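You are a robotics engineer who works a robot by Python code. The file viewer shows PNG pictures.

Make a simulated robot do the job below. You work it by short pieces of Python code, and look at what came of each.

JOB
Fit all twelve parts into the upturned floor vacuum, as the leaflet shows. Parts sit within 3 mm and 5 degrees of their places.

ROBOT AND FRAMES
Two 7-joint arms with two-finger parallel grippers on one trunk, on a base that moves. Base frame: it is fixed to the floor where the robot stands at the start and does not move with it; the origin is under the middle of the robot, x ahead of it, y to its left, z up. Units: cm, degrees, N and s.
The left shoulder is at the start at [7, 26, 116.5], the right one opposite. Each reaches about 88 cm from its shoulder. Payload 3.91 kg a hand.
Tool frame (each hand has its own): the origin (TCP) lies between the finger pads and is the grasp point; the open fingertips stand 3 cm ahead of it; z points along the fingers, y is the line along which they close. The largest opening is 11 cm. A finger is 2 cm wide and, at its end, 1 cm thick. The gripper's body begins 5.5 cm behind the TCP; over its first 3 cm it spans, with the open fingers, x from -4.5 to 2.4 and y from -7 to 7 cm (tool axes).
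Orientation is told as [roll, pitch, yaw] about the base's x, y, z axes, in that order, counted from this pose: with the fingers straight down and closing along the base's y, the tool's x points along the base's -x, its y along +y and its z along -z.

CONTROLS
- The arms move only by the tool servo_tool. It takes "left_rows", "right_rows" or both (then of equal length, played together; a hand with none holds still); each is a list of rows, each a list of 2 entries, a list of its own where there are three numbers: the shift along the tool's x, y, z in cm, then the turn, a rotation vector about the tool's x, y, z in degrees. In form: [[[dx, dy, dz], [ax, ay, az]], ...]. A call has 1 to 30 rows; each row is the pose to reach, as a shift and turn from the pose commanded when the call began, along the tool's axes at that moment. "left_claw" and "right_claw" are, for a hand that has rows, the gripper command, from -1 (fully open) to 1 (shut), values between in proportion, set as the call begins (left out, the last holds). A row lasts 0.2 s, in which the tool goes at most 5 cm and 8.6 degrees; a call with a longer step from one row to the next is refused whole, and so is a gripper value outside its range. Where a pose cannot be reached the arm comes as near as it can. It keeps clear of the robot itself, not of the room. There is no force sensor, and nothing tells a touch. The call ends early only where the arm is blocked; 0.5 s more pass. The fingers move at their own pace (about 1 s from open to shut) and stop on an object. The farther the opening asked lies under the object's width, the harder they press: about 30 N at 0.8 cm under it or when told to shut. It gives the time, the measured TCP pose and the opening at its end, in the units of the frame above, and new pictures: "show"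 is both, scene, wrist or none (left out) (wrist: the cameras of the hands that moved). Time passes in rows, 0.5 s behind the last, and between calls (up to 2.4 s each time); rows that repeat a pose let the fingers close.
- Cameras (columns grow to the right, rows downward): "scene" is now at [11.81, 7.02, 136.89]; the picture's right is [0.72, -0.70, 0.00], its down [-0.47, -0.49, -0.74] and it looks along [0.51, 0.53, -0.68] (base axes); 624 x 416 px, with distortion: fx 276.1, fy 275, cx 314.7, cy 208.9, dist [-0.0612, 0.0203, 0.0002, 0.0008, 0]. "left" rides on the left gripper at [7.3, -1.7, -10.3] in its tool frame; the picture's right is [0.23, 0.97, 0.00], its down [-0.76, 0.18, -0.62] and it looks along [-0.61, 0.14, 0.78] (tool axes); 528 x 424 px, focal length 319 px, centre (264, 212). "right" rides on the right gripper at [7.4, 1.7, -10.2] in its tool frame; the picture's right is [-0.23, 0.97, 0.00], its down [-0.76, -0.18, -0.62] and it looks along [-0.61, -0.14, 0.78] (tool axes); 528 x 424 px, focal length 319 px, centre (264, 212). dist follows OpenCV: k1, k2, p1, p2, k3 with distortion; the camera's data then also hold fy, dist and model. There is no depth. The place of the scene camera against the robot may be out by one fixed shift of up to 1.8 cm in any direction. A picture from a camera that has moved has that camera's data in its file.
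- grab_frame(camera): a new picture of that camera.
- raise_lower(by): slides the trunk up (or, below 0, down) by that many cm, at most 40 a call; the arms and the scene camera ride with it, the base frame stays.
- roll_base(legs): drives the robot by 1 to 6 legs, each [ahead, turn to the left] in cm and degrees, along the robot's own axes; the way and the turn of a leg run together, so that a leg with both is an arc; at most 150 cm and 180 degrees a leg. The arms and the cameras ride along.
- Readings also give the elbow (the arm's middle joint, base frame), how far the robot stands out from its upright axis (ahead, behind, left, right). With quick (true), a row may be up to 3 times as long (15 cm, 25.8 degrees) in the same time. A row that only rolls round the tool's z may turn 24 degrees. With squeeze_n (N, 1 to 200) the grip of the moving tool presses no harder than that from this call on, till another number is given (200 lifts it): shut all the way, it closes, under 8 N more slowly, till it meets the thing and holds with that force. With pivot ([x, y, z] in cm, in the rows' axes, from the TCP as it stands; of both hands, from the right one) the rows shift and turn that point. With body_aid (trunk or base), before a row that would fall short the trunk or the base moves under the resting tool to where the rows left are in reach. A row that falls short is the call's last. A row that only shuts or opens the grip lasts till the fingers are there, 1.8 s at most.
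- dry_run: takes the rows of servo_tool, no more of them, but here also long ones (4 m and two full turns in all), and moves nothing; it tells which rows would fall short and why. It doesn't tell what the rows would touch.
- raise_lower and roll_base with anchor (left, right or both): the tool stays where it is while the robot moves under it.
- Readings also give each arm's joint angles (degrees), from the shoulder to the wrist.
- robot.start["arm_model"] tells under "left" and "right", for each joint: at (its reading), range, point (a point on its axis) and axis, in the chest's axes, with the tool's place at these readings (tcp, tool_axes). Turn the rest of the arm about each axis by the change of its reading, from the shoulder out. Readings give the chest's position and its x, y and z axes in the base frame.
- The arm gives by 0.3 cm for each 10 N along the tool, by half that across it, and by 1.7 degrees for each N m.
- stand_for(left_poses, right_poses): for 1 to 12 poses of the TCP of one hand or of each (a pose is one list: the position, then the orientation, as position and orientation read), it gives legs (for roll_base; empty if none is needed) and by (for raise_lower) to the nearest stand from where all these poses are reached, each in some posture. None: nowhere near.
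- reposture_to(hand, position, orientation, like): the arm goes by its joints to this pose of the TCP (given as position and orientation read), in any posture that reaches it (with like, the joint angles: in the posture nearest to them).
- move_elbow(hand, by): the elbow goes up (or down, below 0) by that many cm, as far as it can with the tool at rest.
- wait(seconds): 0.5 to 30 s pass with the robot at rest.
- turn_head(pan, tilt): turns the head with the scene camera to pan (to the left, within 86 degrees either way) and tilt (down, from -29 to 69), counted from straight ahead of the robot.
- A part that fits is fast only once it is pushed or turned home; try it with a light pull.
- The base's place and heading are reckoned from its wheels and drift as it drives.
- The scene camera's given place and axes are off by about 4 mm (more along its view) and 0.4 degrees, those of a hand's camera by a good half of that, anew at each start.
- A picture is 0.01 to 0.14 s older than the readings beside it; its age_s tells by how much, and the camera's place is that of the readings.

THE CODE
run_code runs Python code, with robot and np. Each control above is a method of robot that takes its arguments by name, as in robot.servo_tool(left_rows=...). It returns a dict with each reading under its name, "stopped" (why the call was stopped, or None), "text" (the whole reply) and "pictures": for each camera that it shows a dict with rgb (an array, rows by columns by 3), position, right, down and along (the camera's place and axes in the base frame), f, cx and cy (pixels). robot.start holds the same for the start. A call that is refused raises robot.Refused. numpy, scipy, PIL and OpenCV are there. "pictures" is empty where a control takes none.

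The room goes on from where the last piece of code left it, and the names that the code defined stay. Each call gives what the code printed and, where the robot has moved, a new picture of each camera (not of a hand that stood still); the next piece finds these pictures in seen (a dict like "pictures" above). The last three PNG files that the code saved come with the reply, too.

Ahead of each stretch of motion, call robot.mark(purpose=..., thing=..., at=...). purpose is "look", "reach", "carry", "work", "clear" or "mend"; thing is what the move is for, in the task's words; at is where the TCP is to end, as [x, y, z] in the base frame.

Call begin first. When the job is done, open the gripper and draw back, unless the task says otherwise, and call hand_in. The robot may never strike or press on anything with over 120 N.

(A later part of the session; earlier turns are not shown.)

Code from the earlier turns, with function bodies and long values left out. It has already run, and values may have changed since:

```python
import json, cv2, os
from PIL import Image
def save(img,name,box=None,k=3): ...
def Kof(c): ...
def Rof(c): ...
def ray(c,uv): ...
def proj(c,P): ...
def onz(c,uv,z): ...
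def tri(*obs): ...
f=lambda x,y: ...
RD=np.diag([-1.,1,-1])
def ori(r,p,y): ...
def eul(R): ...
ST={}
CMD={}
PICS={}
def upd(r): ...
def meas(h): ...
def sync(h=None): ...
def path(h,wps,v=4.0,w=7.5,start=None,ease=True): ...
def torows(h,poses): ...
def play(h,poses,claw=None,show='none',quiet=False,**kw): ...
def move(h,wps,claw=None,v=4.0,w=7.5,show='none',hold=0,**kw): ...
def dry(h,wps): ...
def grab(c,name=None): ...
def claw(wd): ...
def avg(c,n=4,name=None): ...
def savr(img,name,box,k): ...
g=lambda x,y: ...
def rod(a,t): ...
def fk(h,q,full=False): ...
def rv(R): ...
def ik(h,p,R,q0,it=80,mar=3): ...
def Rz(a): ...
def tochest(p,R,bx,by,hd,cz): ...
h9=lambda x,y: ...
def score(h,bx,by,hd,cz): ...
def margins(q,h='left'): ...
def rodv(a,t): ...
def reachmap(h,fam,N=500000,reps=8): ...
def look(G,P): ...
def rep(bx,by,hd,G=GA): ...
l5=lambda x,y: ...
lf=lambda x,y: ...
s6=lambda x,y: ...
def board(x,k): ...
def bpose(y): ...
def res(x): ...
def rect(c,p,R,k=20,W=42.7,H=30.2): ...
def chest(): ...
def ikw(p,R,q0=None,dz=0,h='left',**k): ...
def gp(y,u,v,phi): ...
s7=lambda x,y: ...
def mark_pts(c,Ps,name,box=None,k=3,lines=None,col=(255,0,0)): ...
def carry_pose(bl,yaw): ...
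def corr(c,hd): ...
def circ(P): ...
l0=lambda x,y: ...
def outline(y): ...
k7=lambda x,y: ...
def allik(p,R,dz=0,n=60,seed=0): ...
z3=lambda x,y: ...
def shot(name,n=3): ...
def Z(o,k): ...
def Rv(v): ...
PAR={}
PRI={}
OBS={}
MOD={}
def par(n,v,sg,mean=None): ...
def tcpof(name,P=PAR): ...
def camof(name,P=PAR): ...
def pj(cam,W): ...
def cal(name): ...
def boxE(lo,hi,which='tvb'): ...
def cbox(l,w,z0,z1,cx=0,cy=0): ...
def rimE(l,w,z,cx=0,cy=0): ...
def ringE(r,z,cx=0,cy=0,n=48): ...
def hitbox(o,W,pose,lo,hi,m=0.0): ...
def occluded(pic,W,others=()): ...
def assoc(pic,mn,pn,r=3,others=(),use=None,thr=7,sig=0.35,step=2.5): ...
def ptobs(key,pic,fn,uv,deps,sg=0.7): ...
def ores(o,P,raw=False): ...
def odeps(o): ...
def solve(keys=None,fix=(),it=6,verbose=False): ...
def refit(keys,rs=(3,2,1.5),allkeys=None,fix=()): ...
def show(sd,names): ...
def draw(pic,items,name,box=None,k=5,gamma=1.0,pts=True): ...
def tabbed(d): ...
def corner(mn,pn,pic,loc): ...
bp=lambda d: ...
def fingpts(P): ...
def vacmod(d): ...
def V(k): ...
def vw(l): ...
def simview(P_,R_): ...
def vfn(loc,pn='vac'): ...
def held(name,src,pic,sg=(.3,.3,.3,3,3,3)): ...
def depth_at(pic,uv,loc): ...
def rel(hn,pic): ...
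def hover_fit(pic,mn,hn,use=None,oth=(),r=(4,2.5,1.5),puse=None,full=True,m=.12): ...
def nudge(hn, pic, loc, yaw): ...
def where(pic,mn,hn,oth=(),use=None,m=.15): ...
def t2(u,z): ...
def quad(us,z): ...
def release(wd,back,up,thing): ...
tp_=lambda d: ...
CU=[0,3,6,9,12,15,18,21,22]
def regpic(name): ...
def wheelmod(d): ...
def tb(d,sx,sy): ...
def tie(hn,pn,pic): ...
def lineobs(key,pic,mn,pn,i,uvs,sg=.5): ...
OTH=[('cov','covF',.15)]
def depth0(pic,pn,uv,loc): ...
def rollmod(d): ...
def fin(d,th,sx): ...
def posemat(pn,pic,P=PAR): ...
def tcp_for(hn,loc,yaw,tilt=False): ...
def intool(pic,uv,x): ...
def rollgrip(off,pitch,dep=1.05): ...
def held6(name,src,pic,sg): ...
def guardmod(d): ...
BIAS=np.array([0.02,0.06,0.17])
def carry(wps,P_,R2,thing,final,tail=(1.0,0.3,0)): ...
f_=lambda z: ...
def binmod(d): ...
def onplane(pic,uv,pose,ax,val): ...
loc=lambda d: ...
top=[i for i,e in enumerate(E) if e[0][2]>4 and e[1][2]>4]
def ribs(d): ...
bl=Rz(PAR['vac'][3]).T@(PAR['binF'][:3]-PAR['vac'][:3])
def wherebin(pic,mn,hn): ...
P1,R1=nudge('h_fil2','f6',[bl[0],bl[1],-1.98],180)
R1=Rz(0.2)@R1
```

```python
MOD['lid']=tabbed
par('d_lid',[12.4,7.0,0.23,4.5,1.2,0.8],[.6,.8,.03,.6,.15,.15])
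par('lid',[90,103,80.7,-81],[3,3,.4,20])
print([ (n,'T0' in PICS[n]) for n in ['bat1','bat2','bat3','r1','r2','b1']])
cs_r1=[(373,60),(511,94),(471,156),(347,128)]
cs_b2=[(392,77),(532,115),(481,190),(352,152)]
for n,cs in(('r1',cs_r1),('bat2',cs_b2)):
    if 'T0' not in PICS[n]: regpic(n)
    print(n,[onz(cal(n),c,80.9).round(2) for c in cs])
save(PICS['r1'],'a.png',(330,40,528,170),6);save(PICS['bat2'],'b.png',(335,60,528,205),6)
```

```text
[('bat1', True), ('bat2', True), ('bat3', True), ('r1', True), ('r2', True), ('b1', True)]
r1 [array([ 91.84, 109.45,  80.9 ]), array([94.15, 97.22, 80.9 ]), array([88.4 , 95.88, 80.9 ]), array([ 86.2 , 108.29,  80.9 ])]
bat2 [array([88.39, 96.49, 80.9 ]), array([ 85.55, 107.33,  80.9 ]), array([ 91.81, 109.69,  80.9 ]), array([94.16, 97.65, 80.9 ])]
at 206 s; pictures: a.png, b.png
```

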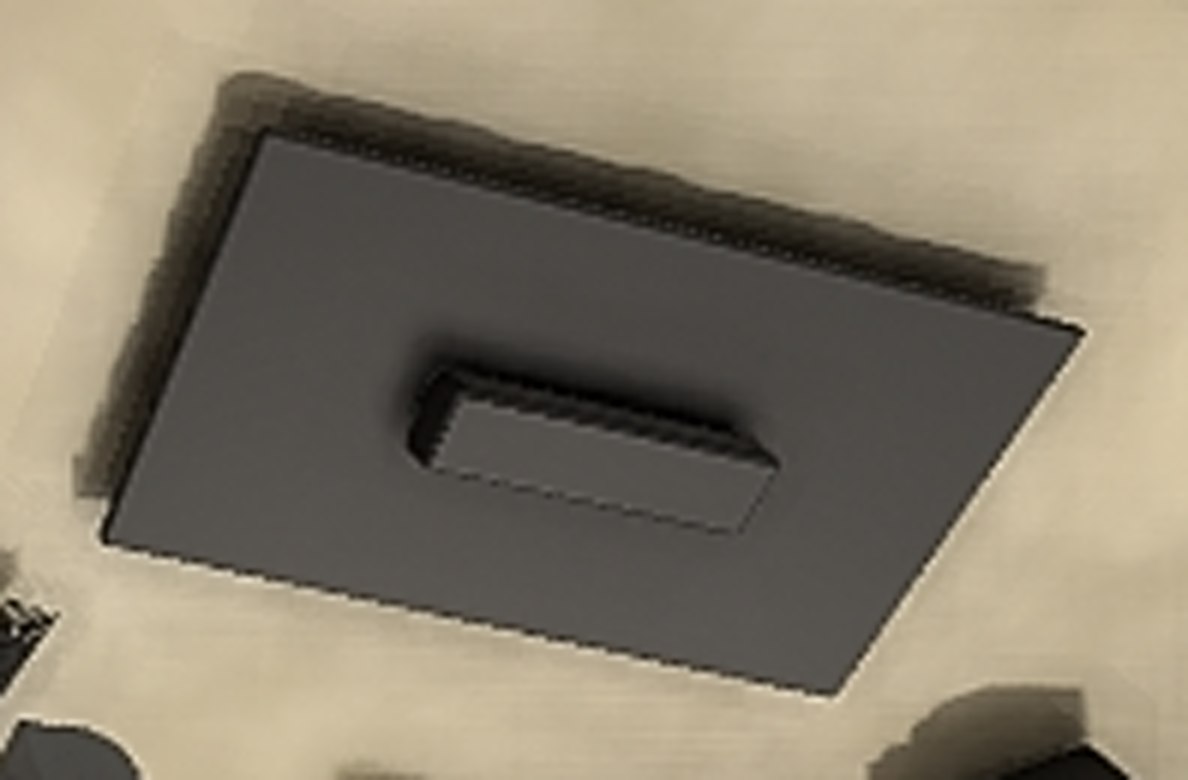

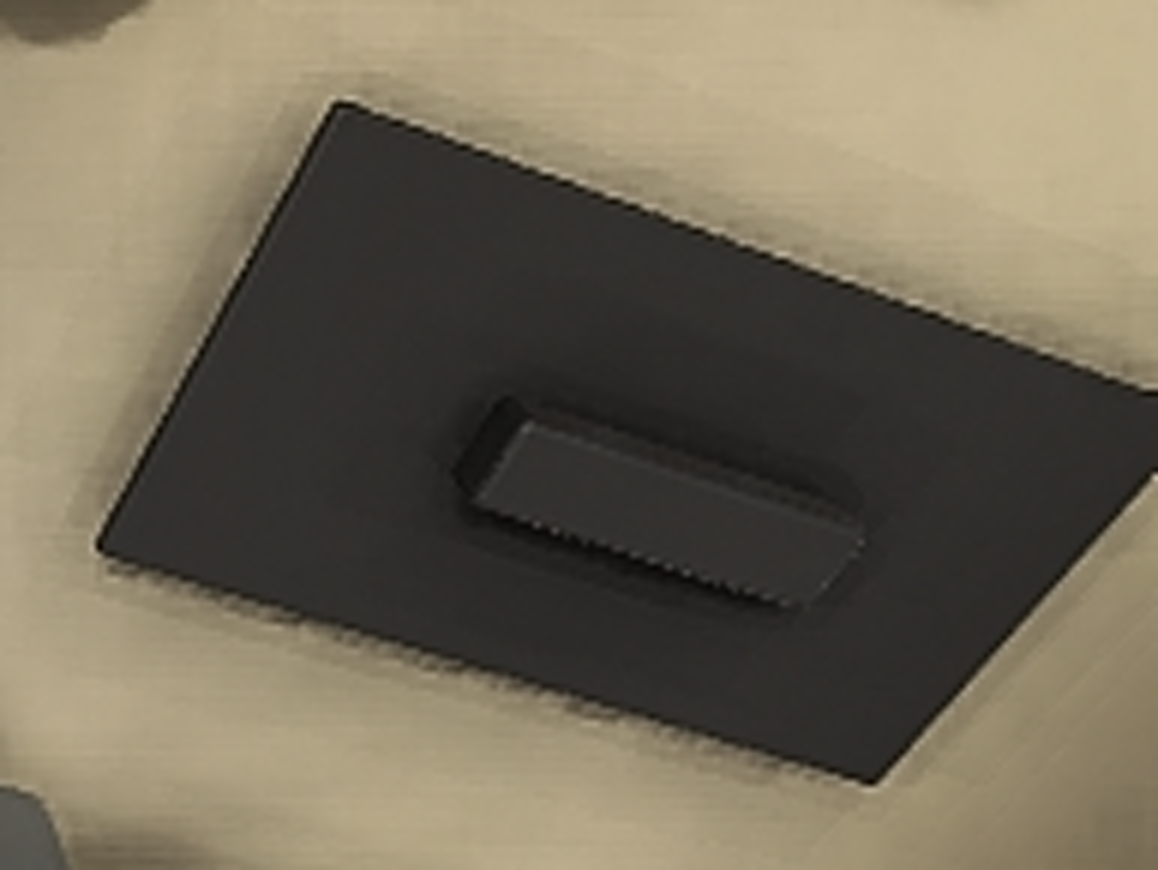

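```python
z=Z((330,40),6)
ptobs('l1','r1',corner('lid','lid','r1',lambda d:[[-d[0]/2,d[1]/2,d[2]],[d[0]/2,d[1]/2,d[2]],[d[0]/2,-d[1]/2,d[2]],[-d[0]/2,-d[1]/2,d[2]],[-d[3]/2,d[4]/2,d[2]+d[5]],[d[3]/2,d[4]/2,d[2]+d[5]],[d[3]/2,-d[4]/2,d[2]+d[5]],[-d[3]/2,-d[4]/2,d[2]+d[5]]]),
  [z(270,138),z(1086,332),z(835,695),z(110,543),z(463,397),z(780,465),z(738,533),z(432,467)],['lid','d_lid'],.7)
z=Z((335,60),6)
ptobs('l2','bat2',corner('lid','lid','bat2',lambda d:[[d[0]/2,-d[1]/2,d[2]],[-d[0]/2,d[1]/2,d[2]],[d[0]/2,d[1]/2,d[2]],[d[3]/2,-d[4]/2,d[2]+d[5]],[-d[3]/2,-d[4]/2,d[2]+d[5]],[-d[3]/2,d[4]/2,d[2]+d[5]],[d[3]/2,d[4]/2,d[2]+d[5]]]),
  [z(346,105),z(872,786),z(104,551),z(530,422),z(868,533),z(805,608),z(478,500)],['lid','d_lid'],.7)
sd=solve(['l1','l2'],fix=('ext',),it=12);print(PAR['lid'],PAR['d_lid'])
OBS.pop('l1');OBS.pop('l2')
ks=[]
for n in ['r1','bat2','bat3','r2','b1']:
    assoc(n,'lid','lid',r=2,thr=5);ks.append((n,'lid','lid'))
sd=refit(ks,(1.5,1.2),fix=('ext',));print(PAR['lid'],PAR['d_lid'],sd['lid'],sd['d_lid'])
draw('r1',[('lid','lid')],'a.png',(330,40,528,170),6);draw('bat2',[('lid','lid')],'b.png',(335,60,528,205),6)
print(PAR['cov'])
```

```text
[ 90.078 102.849  80.972 -79.213] [12.074  5.76   0.232  4.809  1.058  0.878]
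[ 90.1   102.787  81.041 -79.291] [12.209  5.821  0.213  4.888  1.134  0.867] [0.03  0.032 0.051 0.092] [0.028 0.016 0.02  0.019 0.01  0.015]
[ 56.359  86.509  80.835 -77.057]
at 206 s; pictures: a.png, b.png
```

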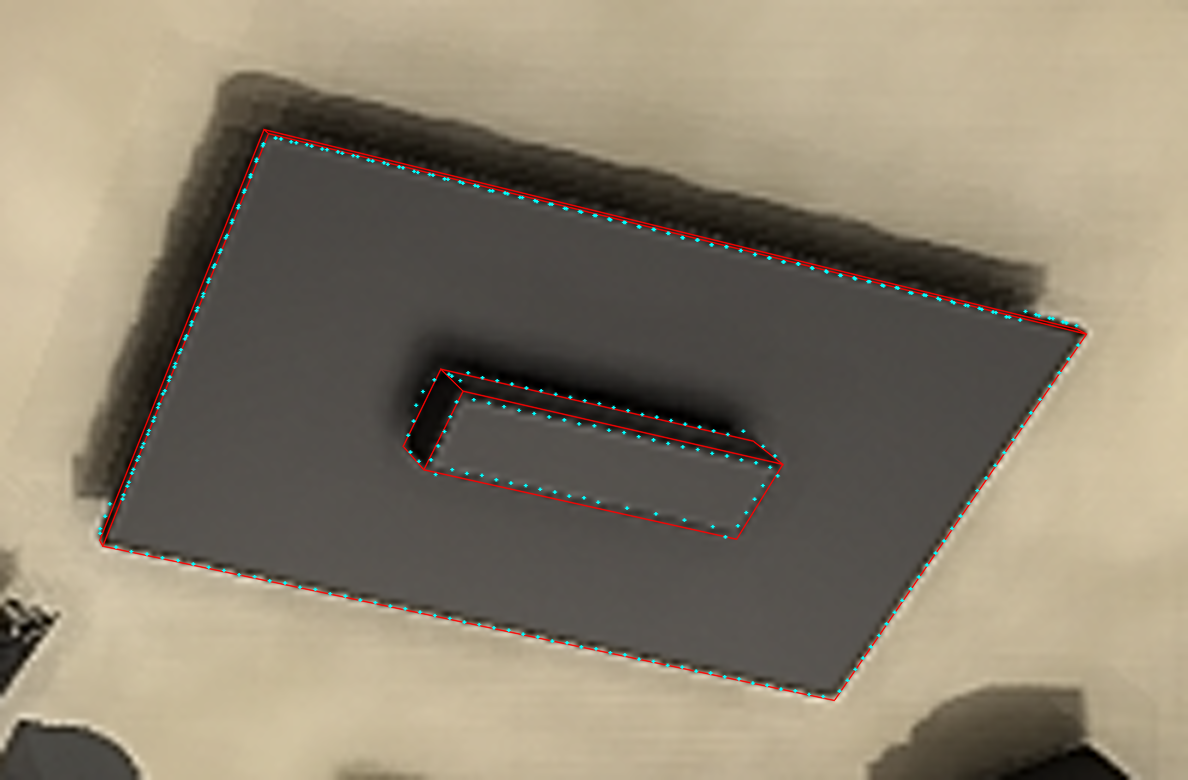

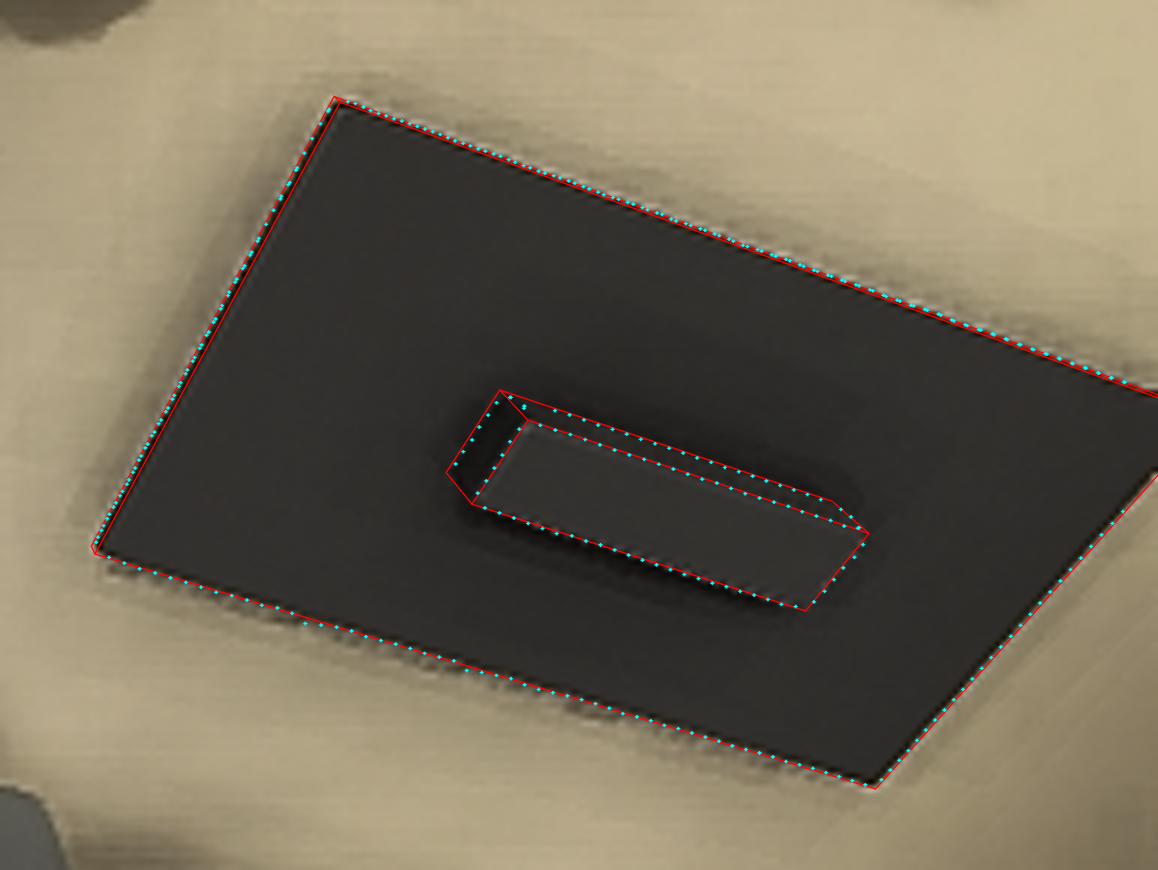

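```python
p,R=CMD['left']
RG=ori(0,0,PAR['lid'][3]);G=np.array([PAR['lid'][0],PAR['lid'][1],PAR['lid'][2]+PAR['d_lid'][2]+3.2])+BIAS*[0,0,1]
wps=[(np.array([61,62,97.]),ori(0,0,-168)),(np.array([72,79,98.]),ori(0,0,-130)),(np.array([85,96,94.]),ori(0,0,-90)),(G+[-.5,-.7,5],RG),(G+[0,0,2.8],RG)]
ps=path('left',wps)+[(G+[0,0,d],RG) for d in(1.5,0.7,0.35)]
r=dry('left',ps+[(G,RG)])
if 'every row' in r['text']:
    robot.mark(purpose='reach',thing='bin lid',at=G.round(1).tolist())
    play('left',ps)
    shot('d1');regpic('d1');print(ST['left_joint angles'])
    assoc('d1','lid','lid',r=3,thr=5);ks.append(('d1','lid','lid'))
    sd=refit([('d1','lid','lid')],(2.5,1.5,1.2),allkeys=ks,fix=('ext',));print(PAR['lid'],PAR['d_lid'],PAR['p_d1'])
    tp,tR=tcpof('d1');print('in hand',(tR@RD).T@(PAR['lid'][:3]-tp),eul(tR))
    draw('d1',[('lid','lid')],'a.png',(130,0,420,260),4,gamma=.7)
```

```text
every row is in reach
left t 210.8 at [ 90.16 102.65  84.86] [  0.2   0.  -79.2] err [ 0.06  -0.137 -0.114] 0.2 w 3.58
[-17.5, 94.5, -47.7, 38.1, -39.7, 49.2, 40.8]
[ 90.107 102.804  81.02  -79.21 ] [12.201  5.834  0.212  4.911  1.138  0.872] [-0.013 -0.063  0.009  0.013 -0.022 -0.074]
in hand [-0.19   0.069 -3.879] [  0.262   0.004 -79.31 ]
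at 211 s; pictures: scene, left, a.png
```

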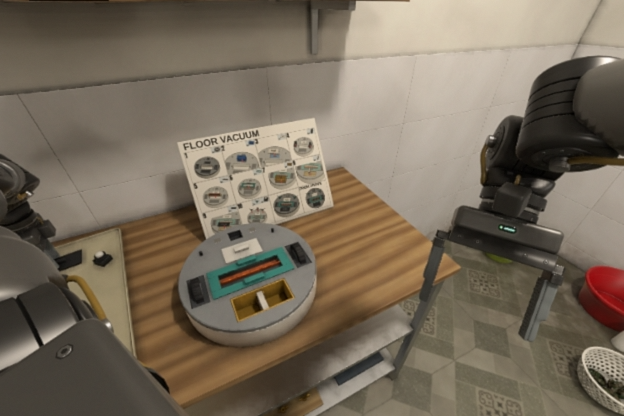

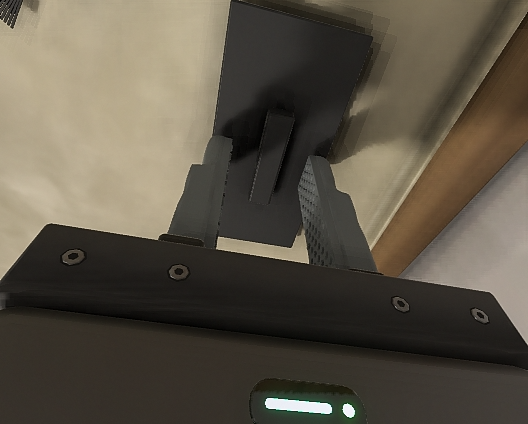

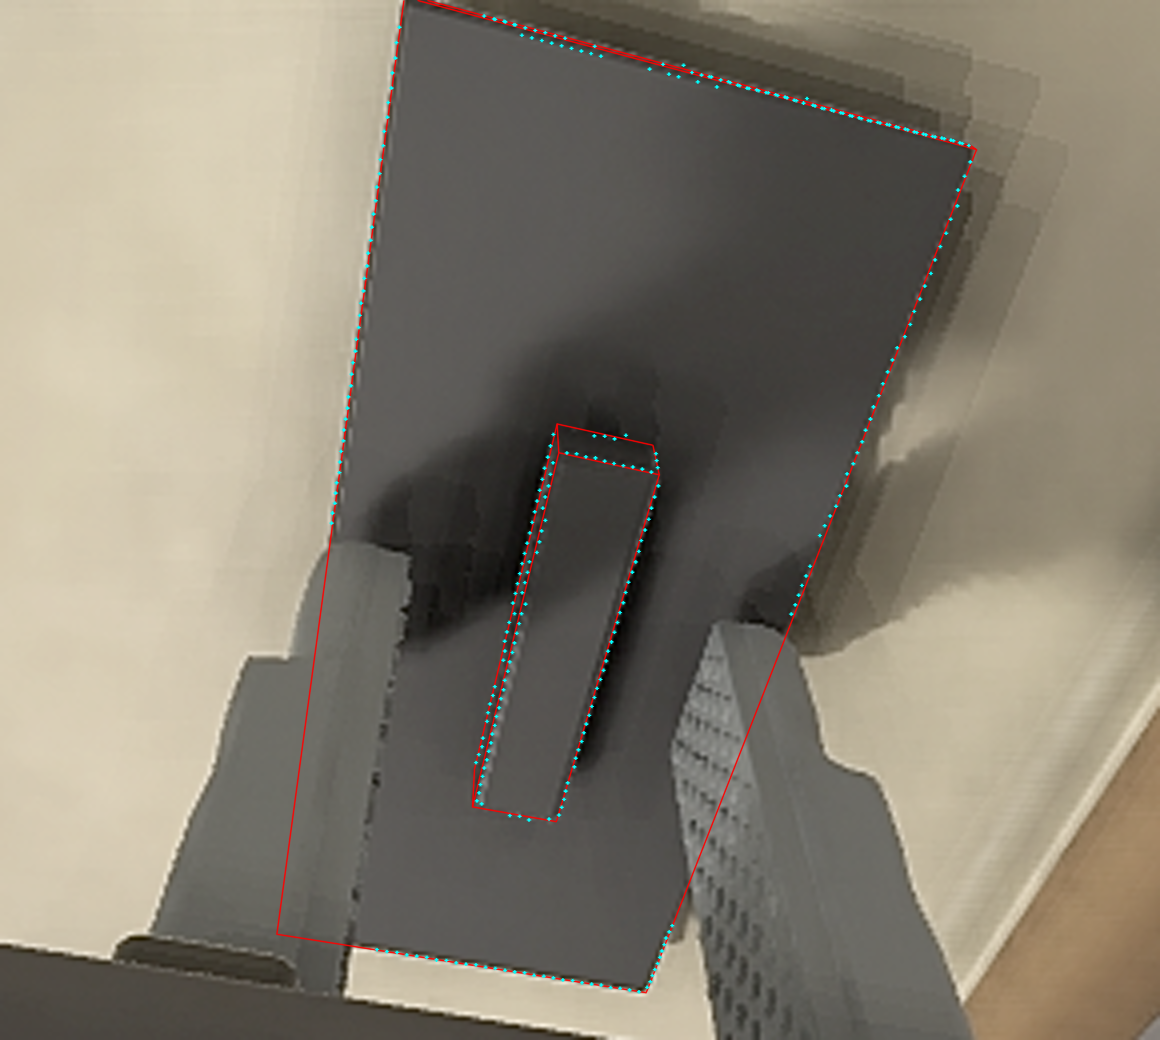

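```python
p,R=CMD['left'];H=R@RD
G=p+H@np.array([-0.1,0.06,-0.47])
play('left',[(G,R),(G,R),(G,R)],claw=1.0,squeeze_n=40)
shot('d2');regpic('d2')
tp,tR=tcpof('d2');l=(tR@RD).T@(PAR['lid'][:3]-tp);print(l)
par('h_lid',[l[0],0,l[2],0,0,0],[.3,.15,.15,1.0,.7,1.0])
assoc('d2','lid','h_lid',r=3,thr=5)
tie('h_lid','lid','d2')
sd=refit([('d2','lid','h_lid')],(3,2,1.5),allkeys=ks+[('d2','lid','h_lid')],fix=('ext',));print(PAR['h_lid'],PAR['d_lid'],sd['h_lid'])
draw('d2',[('lid','h_lid')],'a.png',(130,0,420,260),4,gamma=.7)
```

```text
left t 211.4 at [ 90.08 102.81  84.5 ] [  0.2   0.  -79.4] err [-0.06  -0.087 -0.004] 0.2 w 1.11
[ 0.038  0.04  -3.47 ]
[-0.047 -0.015 -3.449  0.053 -0.079 -0.03 ] [12.207  5.839  0.211  4.913  1.145  0.867] [0.017 0.01  0.038 0.154 0.463 0.221]
at 211 s; pictures: scene, left, a.png
```

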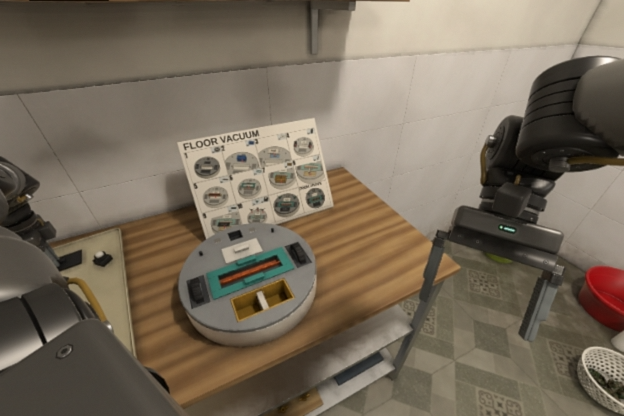

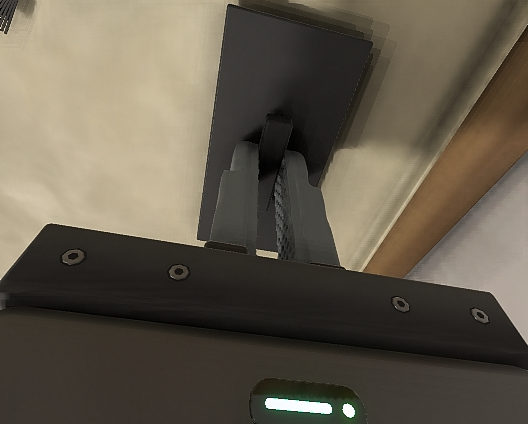

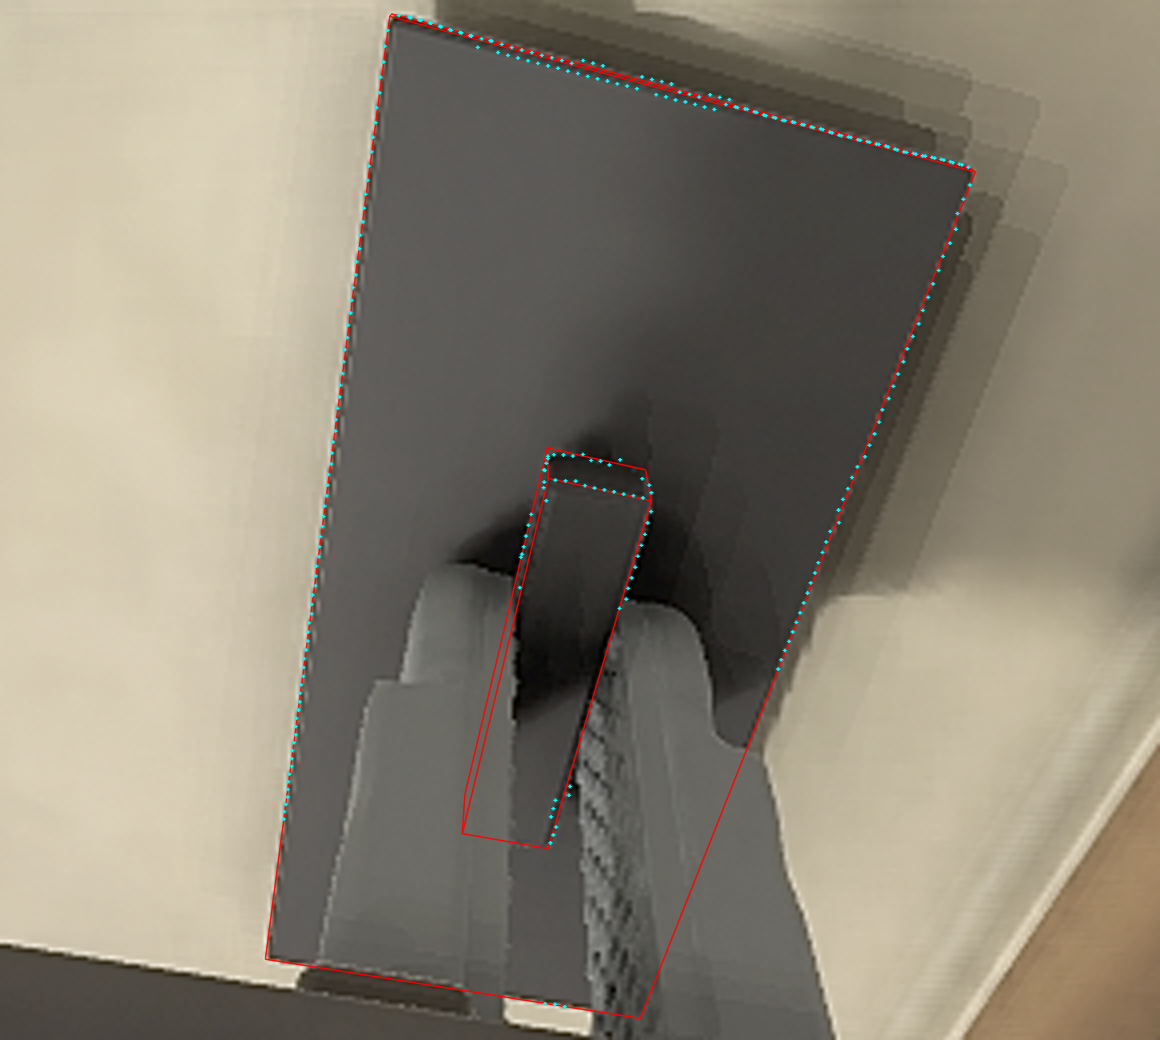

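```python
print([k for k in OBS if 'guaF' in k],OTH,PAR['guaF'],PAR['d_gua'],PRI['guaF'])
for k in OBS:
    if k[1]=='gua': print(k,OBS[k]['args']['use'])
E=np.array(MOD['gua'](PAR['d_gua'])[0],float)
for i,e in enumerate(E): print(i,e[0].round(2),e[1].round(2))
```

```text
[] [('cov', 'covF', 0.15), ('wh', 'whAF', 0.2), ('wh', 'whBF', 0.2), ('gua', 'guaF', 0.15)] [62.014 54.386 87.118 93.919] [18.77   7.806  0.25  14.488  4.04   4.312  1.081  0.891  2.945] (array([62.014, 54.386, 87.118, 93.919]), array([0.2, 0.2, 0.2, 0.2]))
('g1', 'gua', 'gua') [0, 1, 2, 3, 4, 5, 6, 7, 8, 11, 14, 17, 18, 20, 23, 26, 29, 30]
('w1', 'gua', 'gua') [0, 1, 2, 3, 4, 5, 6, 7, 8, 11, 14, 17, 18, 20, 23, 26, 29, 30]
('x1', 'gua', 'gua') [0, 1, 2, 3, 4, 5, 6, 7, 8, 11, 14, 17, 18, 20, 23, 26, 29, 30]
('c1', 'gua', 'gua') [0, 1, 2, 3, 4, 5, 6, 7, 8, 11, 14, 17, 18, 20, 23, 26, 29, 30]
('c2', 'gua', 'gua') [0, 1, 2, 3, 4, 5, 6, 7, 8, 11, 14, 17, 18, 20, 23, 26, 29, 30]
('g2', 'gua', 'gua') [0, 1, 2, 3, 4, 5, 6, 7, 8, 11, 14, 17, 18, 20, 23, 26, 29, 30]
('g3', 'gua', 'h_gua') [3, 4, 5, 6, 7, 8, 14, 17, 20, 26, 29, 0, 2]
('g4', 'gua', 'h_gua2') [3, 4, 5, 6, 7, 8, 14, 17, 20, 26, 29, 0, 2]
0 [-9.38 -3.9   0.25] [ 9.38 -3.9   0.25]
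1 [ 9.38 -3.9   0.25] [9.38 3.9  0.25]
2 [9.38 3.9  0.25] [-9.38  3.9   0.25]
3 [-9.38  3.9   0.25] [-9.38 -3.9   0.25]
4 [-7.24 -2.02  0.25] [ 7.24 -2.02  0.25]
5 [ 7.24 -2.02  0.25] [7.24 2.02 0.25]
6 [7.24 2.02 0.25] [-7.24  2.02  0.25]
7 [-7.24  2.02  0.25] [-7.24 -2.02  0.25]
8 [-2.16  2.41  1.14] [2.16 2.41 1.14]
9 [-2.16  2.41  0.25] [2.16 2.41 0.25]
10 [-2.16  2.41  0.25] [-2.16  2.41  1.14]
11 [2.16 2.41 1.14] [2.16 3.49 1.14]
12 [2.16 2.41 0.25] [2.16 3.49 0.25]
13 [2.16 2.41 0.25] [2.16 2.41 1.14]
14 [2.16 3.49 1.14] [-2.16  3.49  1.14]
15 [2.16 3.49 0.25] [-2.16  3.49  0.25]
16 [2.16 3.49 0.25] [2.16 3.49 1.14]
17 [-2.16  3.49  1.14] [-2.16  2.41  1.14]
18 [-2.16  3.49  0.25] [-2.16  2.41  0.25]
19 [-2.16  3.49  0.25] [-2.16  3.49  1.14]
20 [-2.16 -3.49  1.14] [ 2.16 -3.49  1.14]
21 [-2.16 -3.49  0.25] [ 2.16 -3.49  0.25]
22 [-2.16 -3.49  0.25] [-2.16 -3.49  1.14]
23 [ 2.16 -3.49  1.14] [ 2.16 -2.41  1.14]
24 [ 2.16 -3.49  0.25] [ 2.16 -2.41  0.25]
25 [ 2.16 -3.49  0.25] [ 2.16 -3.49  1.14]
26 [ 2.16 -2.41  1.14] [-2.16 -2.41  1.14]
27 [ 2.16 -2.41  0.25] [-2.16 -2.41  0.25]
28 [ 2.16 -2.41  0.25] [ 2.16 -2.41  1.14]
29 [-2.16 -2.41  1.14] [-2.16 -3.49  1.14]
30 [-2.16 -2.41  0.25] [-2.16 -3.49  0.25]
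31 [-2.16 -2.41  0.25] [-2.16 -2.41  1.14]
at 211 s; pictures: none, as the robot has not moved
```

```python
GU=[0,1,2,3,4,5,6,7,8,11,14,17,20,23,26,29]
kk=[]
for n in ['b9','f4','f5','f6','f7','f8']:
    assoc(n,'gua','guaF',r=3,use=GU);kk+=[(n,'gua','guaF'),(n,'bin','binF')]
sd=refit(kk,(3,2,1.3),fix=('ext','d_gua','d_bin'))
VR=Rz(PAR['vac'][3]);lv=lambda n:VR.T@(PAR[n][:3]-PAR['vac'][:3])
print(lv('guaF'),PAR['guaF'][3],lv('binF'),PAR['binF'][3],[PAR['p_'+n][:3] for n in ['b9','f4','f5','f6','f7','f8']])
draw('f4',[('gua','guaF'),('bin','binF')],'a.png',(50,0,528,220),3)
```

```text
[-1.212  0.034  0.144] 93.77700773266854 [-9.313  0.008 -4.829] -85.99096789930141 [array([-0.025,  0.033,  0.011]), array([-0.01 , -0.042, -0.018]), array([ 0.052,  0.042, -0.033]), array([ 0.038, -0.016,  0.008]), array([ 0.011,  0.024, -0.021]), array([-0.009, -0.009, -0.014])]
at 211 s; pictures: a.png
```

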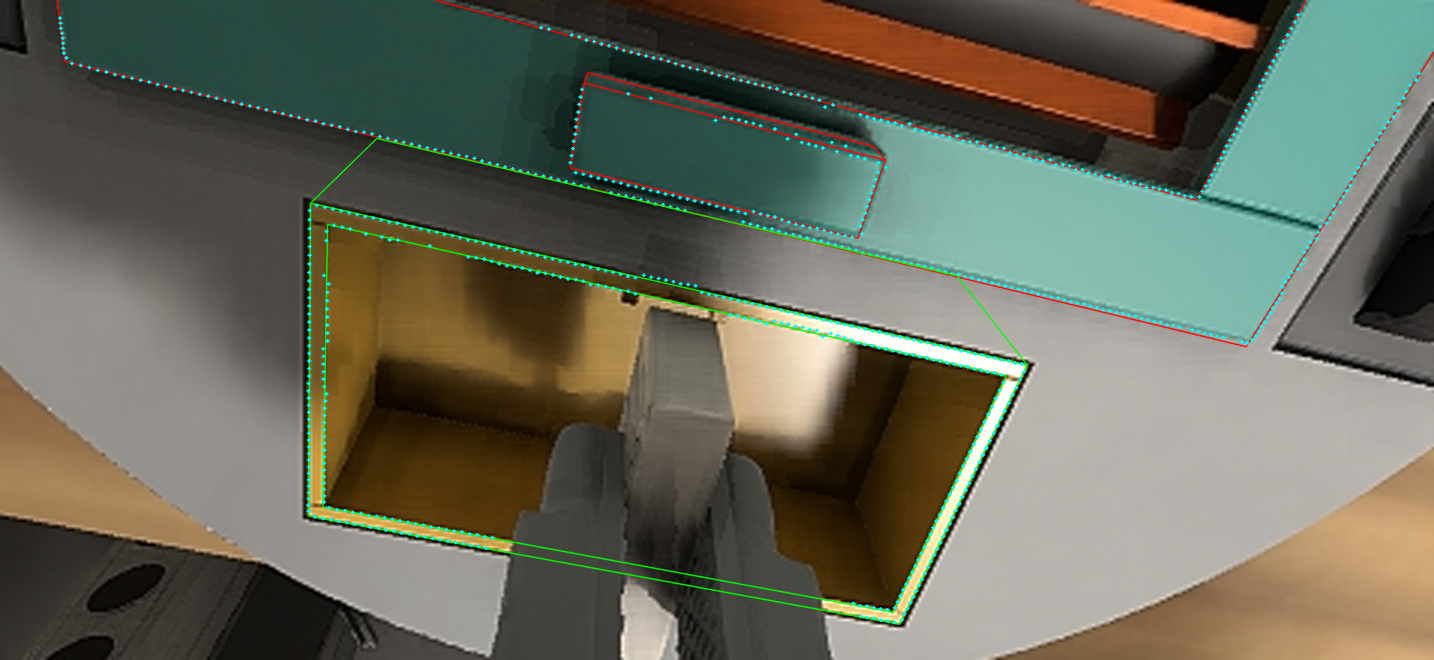

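```python
p,R=CMD['left'];bl=lv('binF')
P_,R2=tcp_for('h_lid',[bl[0],bl[1],1.35],-90);P_=P_+[0.02,0.04,0.17]
Pf,_=tcp_for('h_lid',[bl[0],bl[1],0],-90)
print(P_,Pf,eul(R2))
wps=[(p+[0,0,3],R),(p+[-3,-3,9],R),(np.array([74,82,98.]),R2),(np.array([61,63,97.5]),R2),(P_+[1,1.5,4.0],R2),(P_+[0,0,2.0],R2)]
if carry(wps,P_,R2,'bin lid',Pf):
    par('h_lid2',PAR['h_lid'],[.05,.03,.04,.3,.3,.6])
    shot('d3');regpic('d3')
    assoc('d3','gua','guaF',r=3,use=GU,others=[('lid','h_lid2',.15)]);assoc('d3','lid','h_lid2',r=3,thr=5)
    sd=refit([('d3','gua','guaF'),('d3','lid','h_lid2')],(3,2,1.3),fix=('ext','d_gua','d_lid','guaF'))
    print(PAR['h_lid2'],*rel('h_lid2','d3'),PAR['p_d3'])
    draw('d3',[('gua','guaF'),('lid','h_lid2'),('bin','binF')],'a.png',(130,0,528,290),3,gamma=.7)
```

```text
[53.957 53.833 92.087] [53.937 53.793 90.567] [  0.      0.    -86.134]
every row is in reach
left t 216.4 at [53.87 53.9  91.96] [  0.1  -0.3 -86. ] err [-0.087  0.067 -0.127] 0.3 w 1.11
[-49.4, 138.4, 26.1, 140.9, -46.5, -4.6, 143.5]
[-0.097 -0.018 -3.392  0.026 -0.057  0.119] [-9.4    0.161  1.557] [  0.092  -0.027 -89.955] [-0.02   0.034  0.065  0.099 -0.012 -0.049]
at 216 s; pictures: scene, left, a.png
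```

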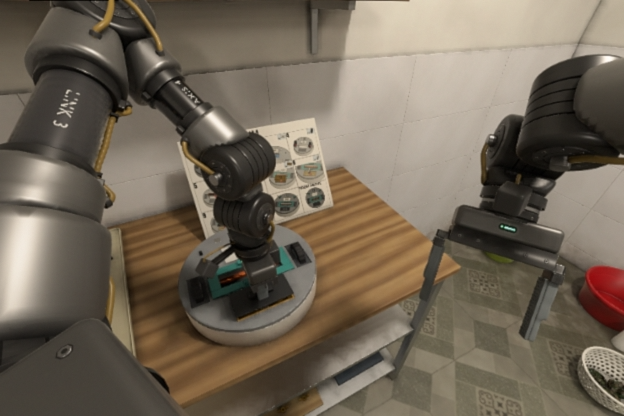

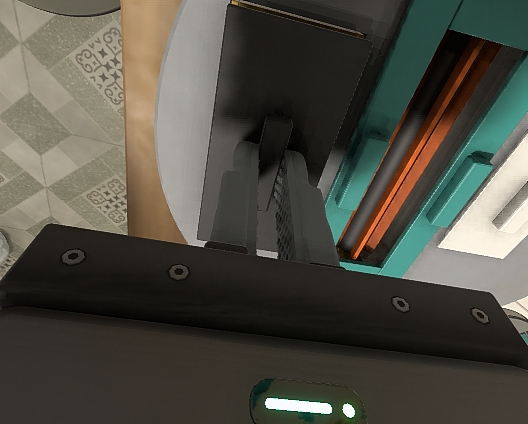

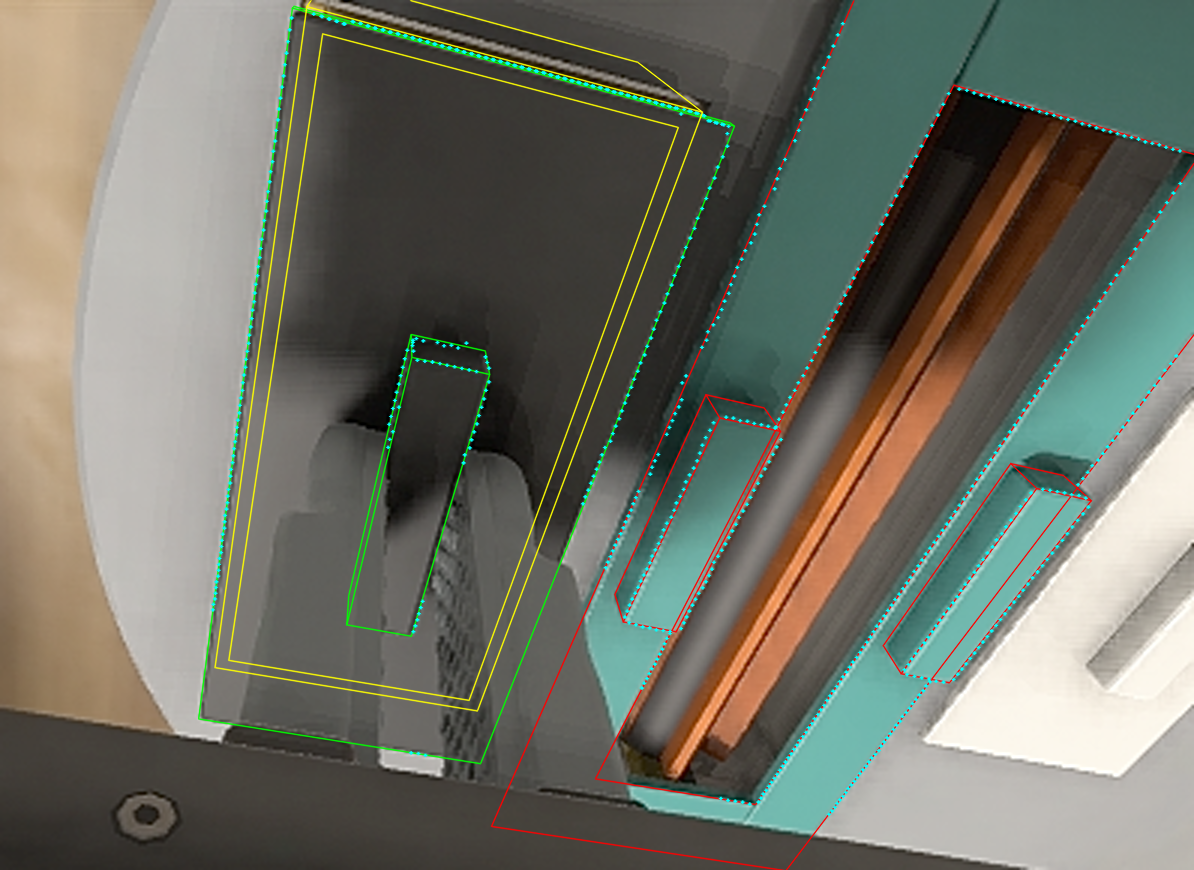

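```python
draw('d3',[('gua','guaF'),('lid','h_lid2'),('bin','binF'),('vac','vac')],'a.png',(215,0,385,60),8,gamma=.6,pts=False)
im=(255*(PICS['d3']['rgb'][0:60,215:385]/255.)**.6).astype(np.uint8)
im2=(255*(PICS['d2']['rgb'][0:60,215:385]/255.)**.6).astype(np.uint8)
Image.fromarray(cv2.resize(np.vstack([im,im2]),None,fx=8,fy=8,interpolation=cv2.INTER_CUBIC)).save('b.png')
```

```text
at 216 s; pictures: a.png, b.png
```

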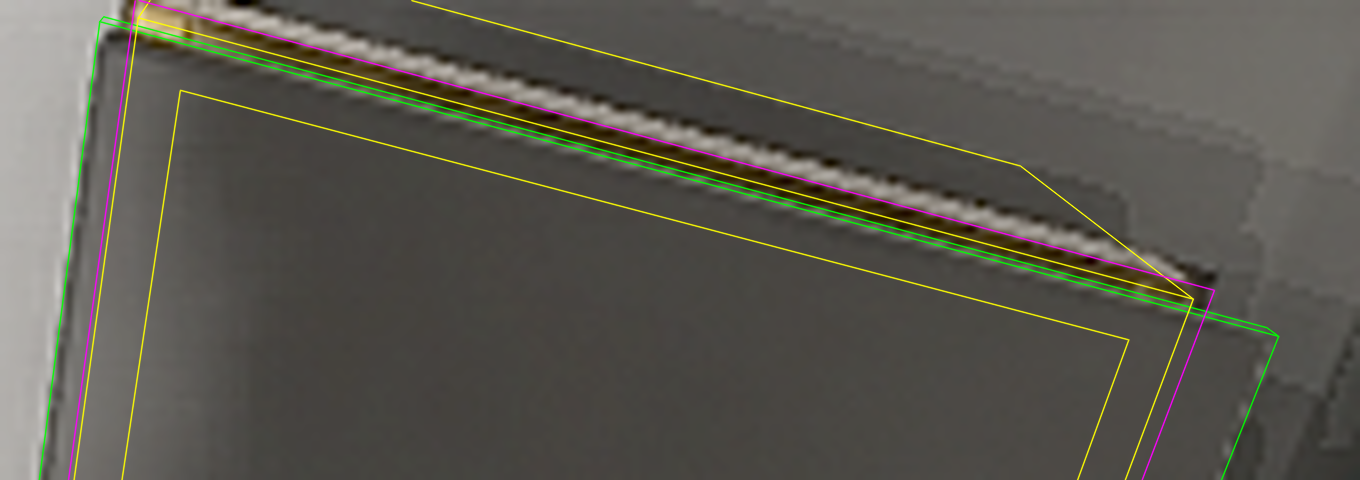

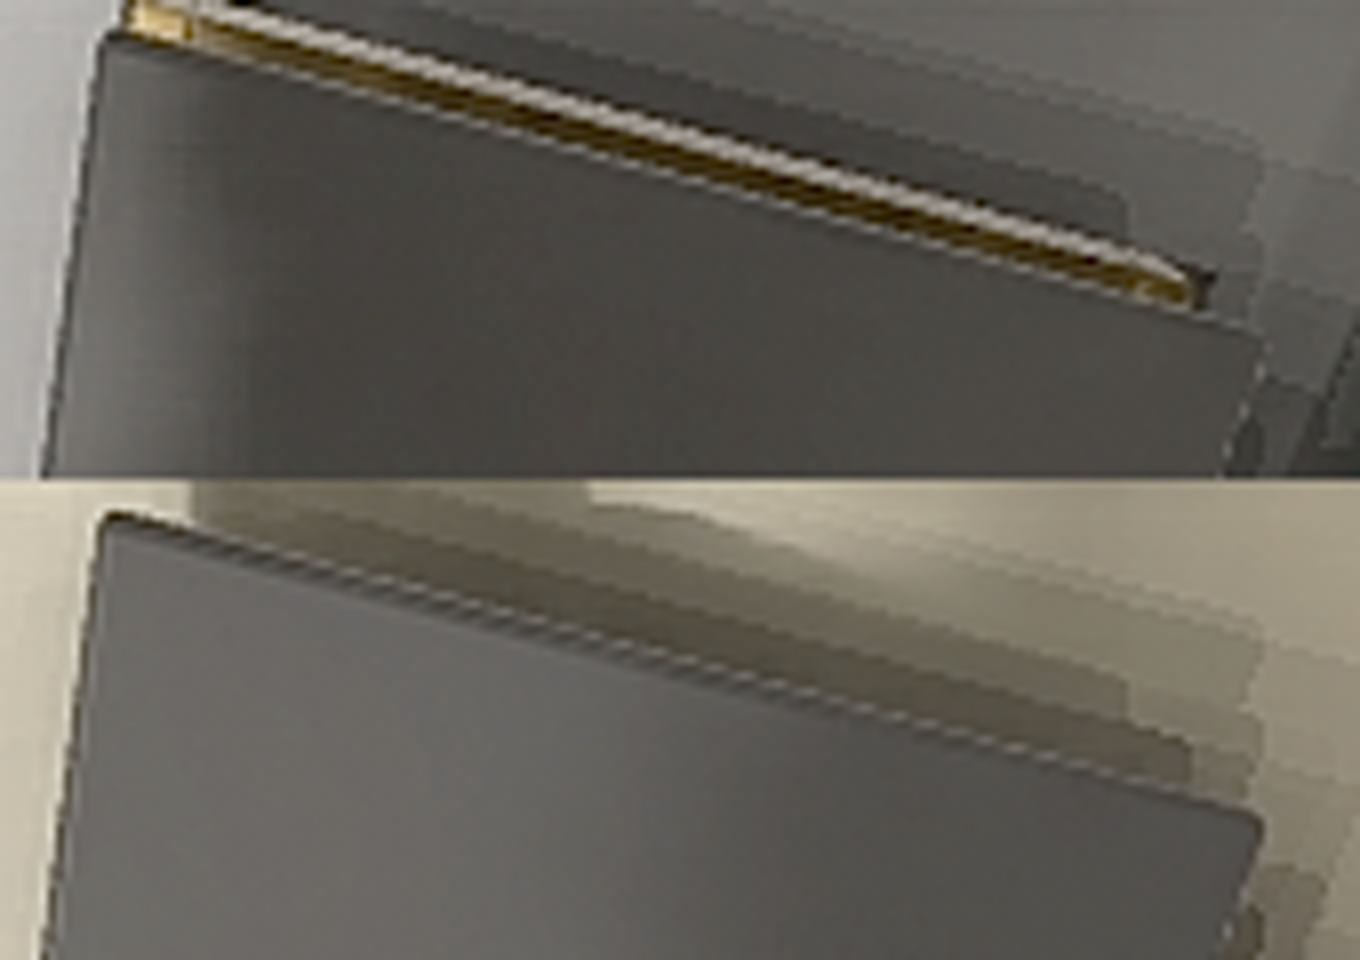

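```python
print(*rel('h_lid','d3'))
P1,R1=nudge('h_lid','d3',[bl[0],bl[1]+0.06,1.1],-89.95)
print(P1-CMD['left'][0])
play('left',[(P1,R1),(P1-[0,0,.45],R1),(P1-[0,0,0.85],R1)])
def wheregua(pic,mn,hn):
    shot(pic);regpic(pic);assoc(pic,'gua','guaF',r=3,use=GU,others=[(mn,hn,.15)]);refit([(pic,'gua','guaF')],(3,2,1.3),fix=('ext','d_gua','guaF'))
    print('rel',*rel(hn,pic),'tcp-cmd',tcpof(pic)[0]-PICS[pic]['cmd'][0],'pic',PAR['p_'+pic][:3])
wheregua('d4','lid','h_lid')
draw('d4',[('gua','guaF'),('lid','h_lid'),('bin','binF')],'a.png',(180,0,420,270),4,gamma=.7,pts=False)
```

```text
[-9.397  0.111  1.499] [  0.069  -0.176 -89.929]
[ 0.086 -0.038 -0.399]
left t 217.3 at [53.98 53.77 90.7 ] [  0.1  -0.2 -86.1] err [-0.064 -0.025 -0.138] 0.2 w 1.11
rel [-9.357  0.022  0.195] [  0.06   -0.107 -89.994] tcp-cmd [-0.16   0.013 -0.075] pic [-0.095  0.026  0.067]
at 217 s; pictures: scene, left, a.png
```

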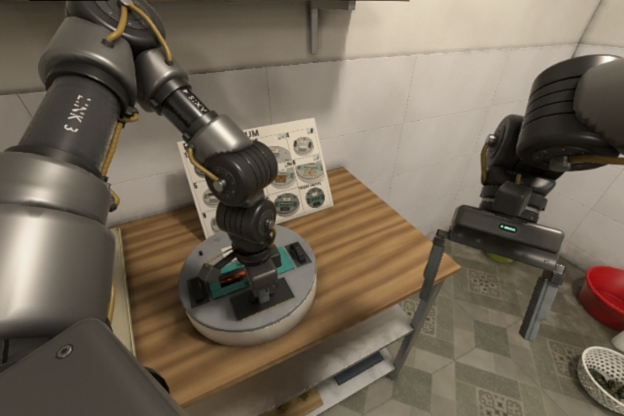

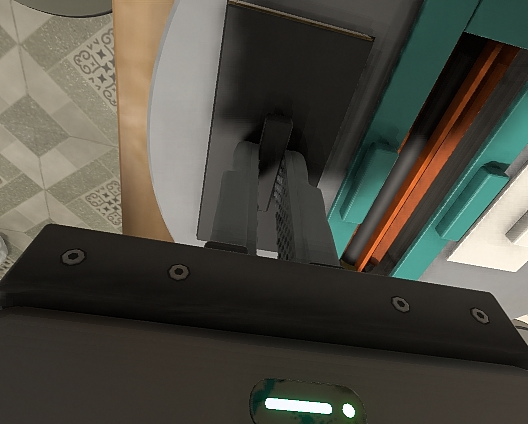

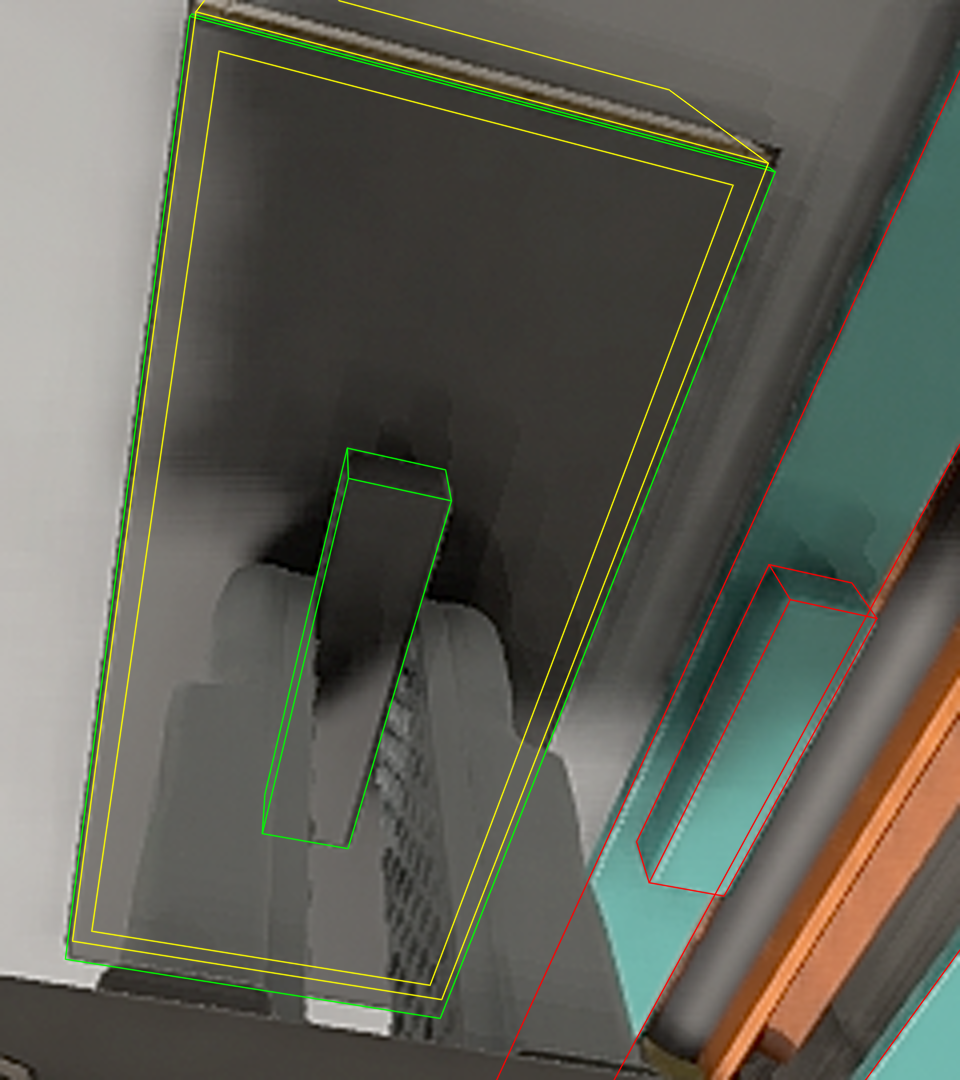

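```python
p,R=CMD['left']
q=p+VR@np.array([0.03,0.04,0])
robot.mark(purpose='work',thing='bin lid',at=(q-[0,0,.3]).round(1).tolist())
play('left',[(q-[0,0,.4],R),(q-[0,0,0.75],R)])
wheregua('d5','lid','h_lid')
draw('d5',[('gua','guaF'),('lid','h_lid'),('bin','binF')],'a.png',(180,0,420,270),4,gamma=.7,pts=False)
```

```text
left t 218.0 at [53.88 53.81 90.6 ] [  0.4  -0.2 -86. ] err [-0.191 -0.027  0.512] 0.5 w 1.11
rel [-9.354  0.062  0.096] [  0.305  -0.088 -89.939] tcp-cmd [-0.202  0.009  0.575] pic [0.014 0.031 0.039]
at 218 s; pictures: scene, a.png
```

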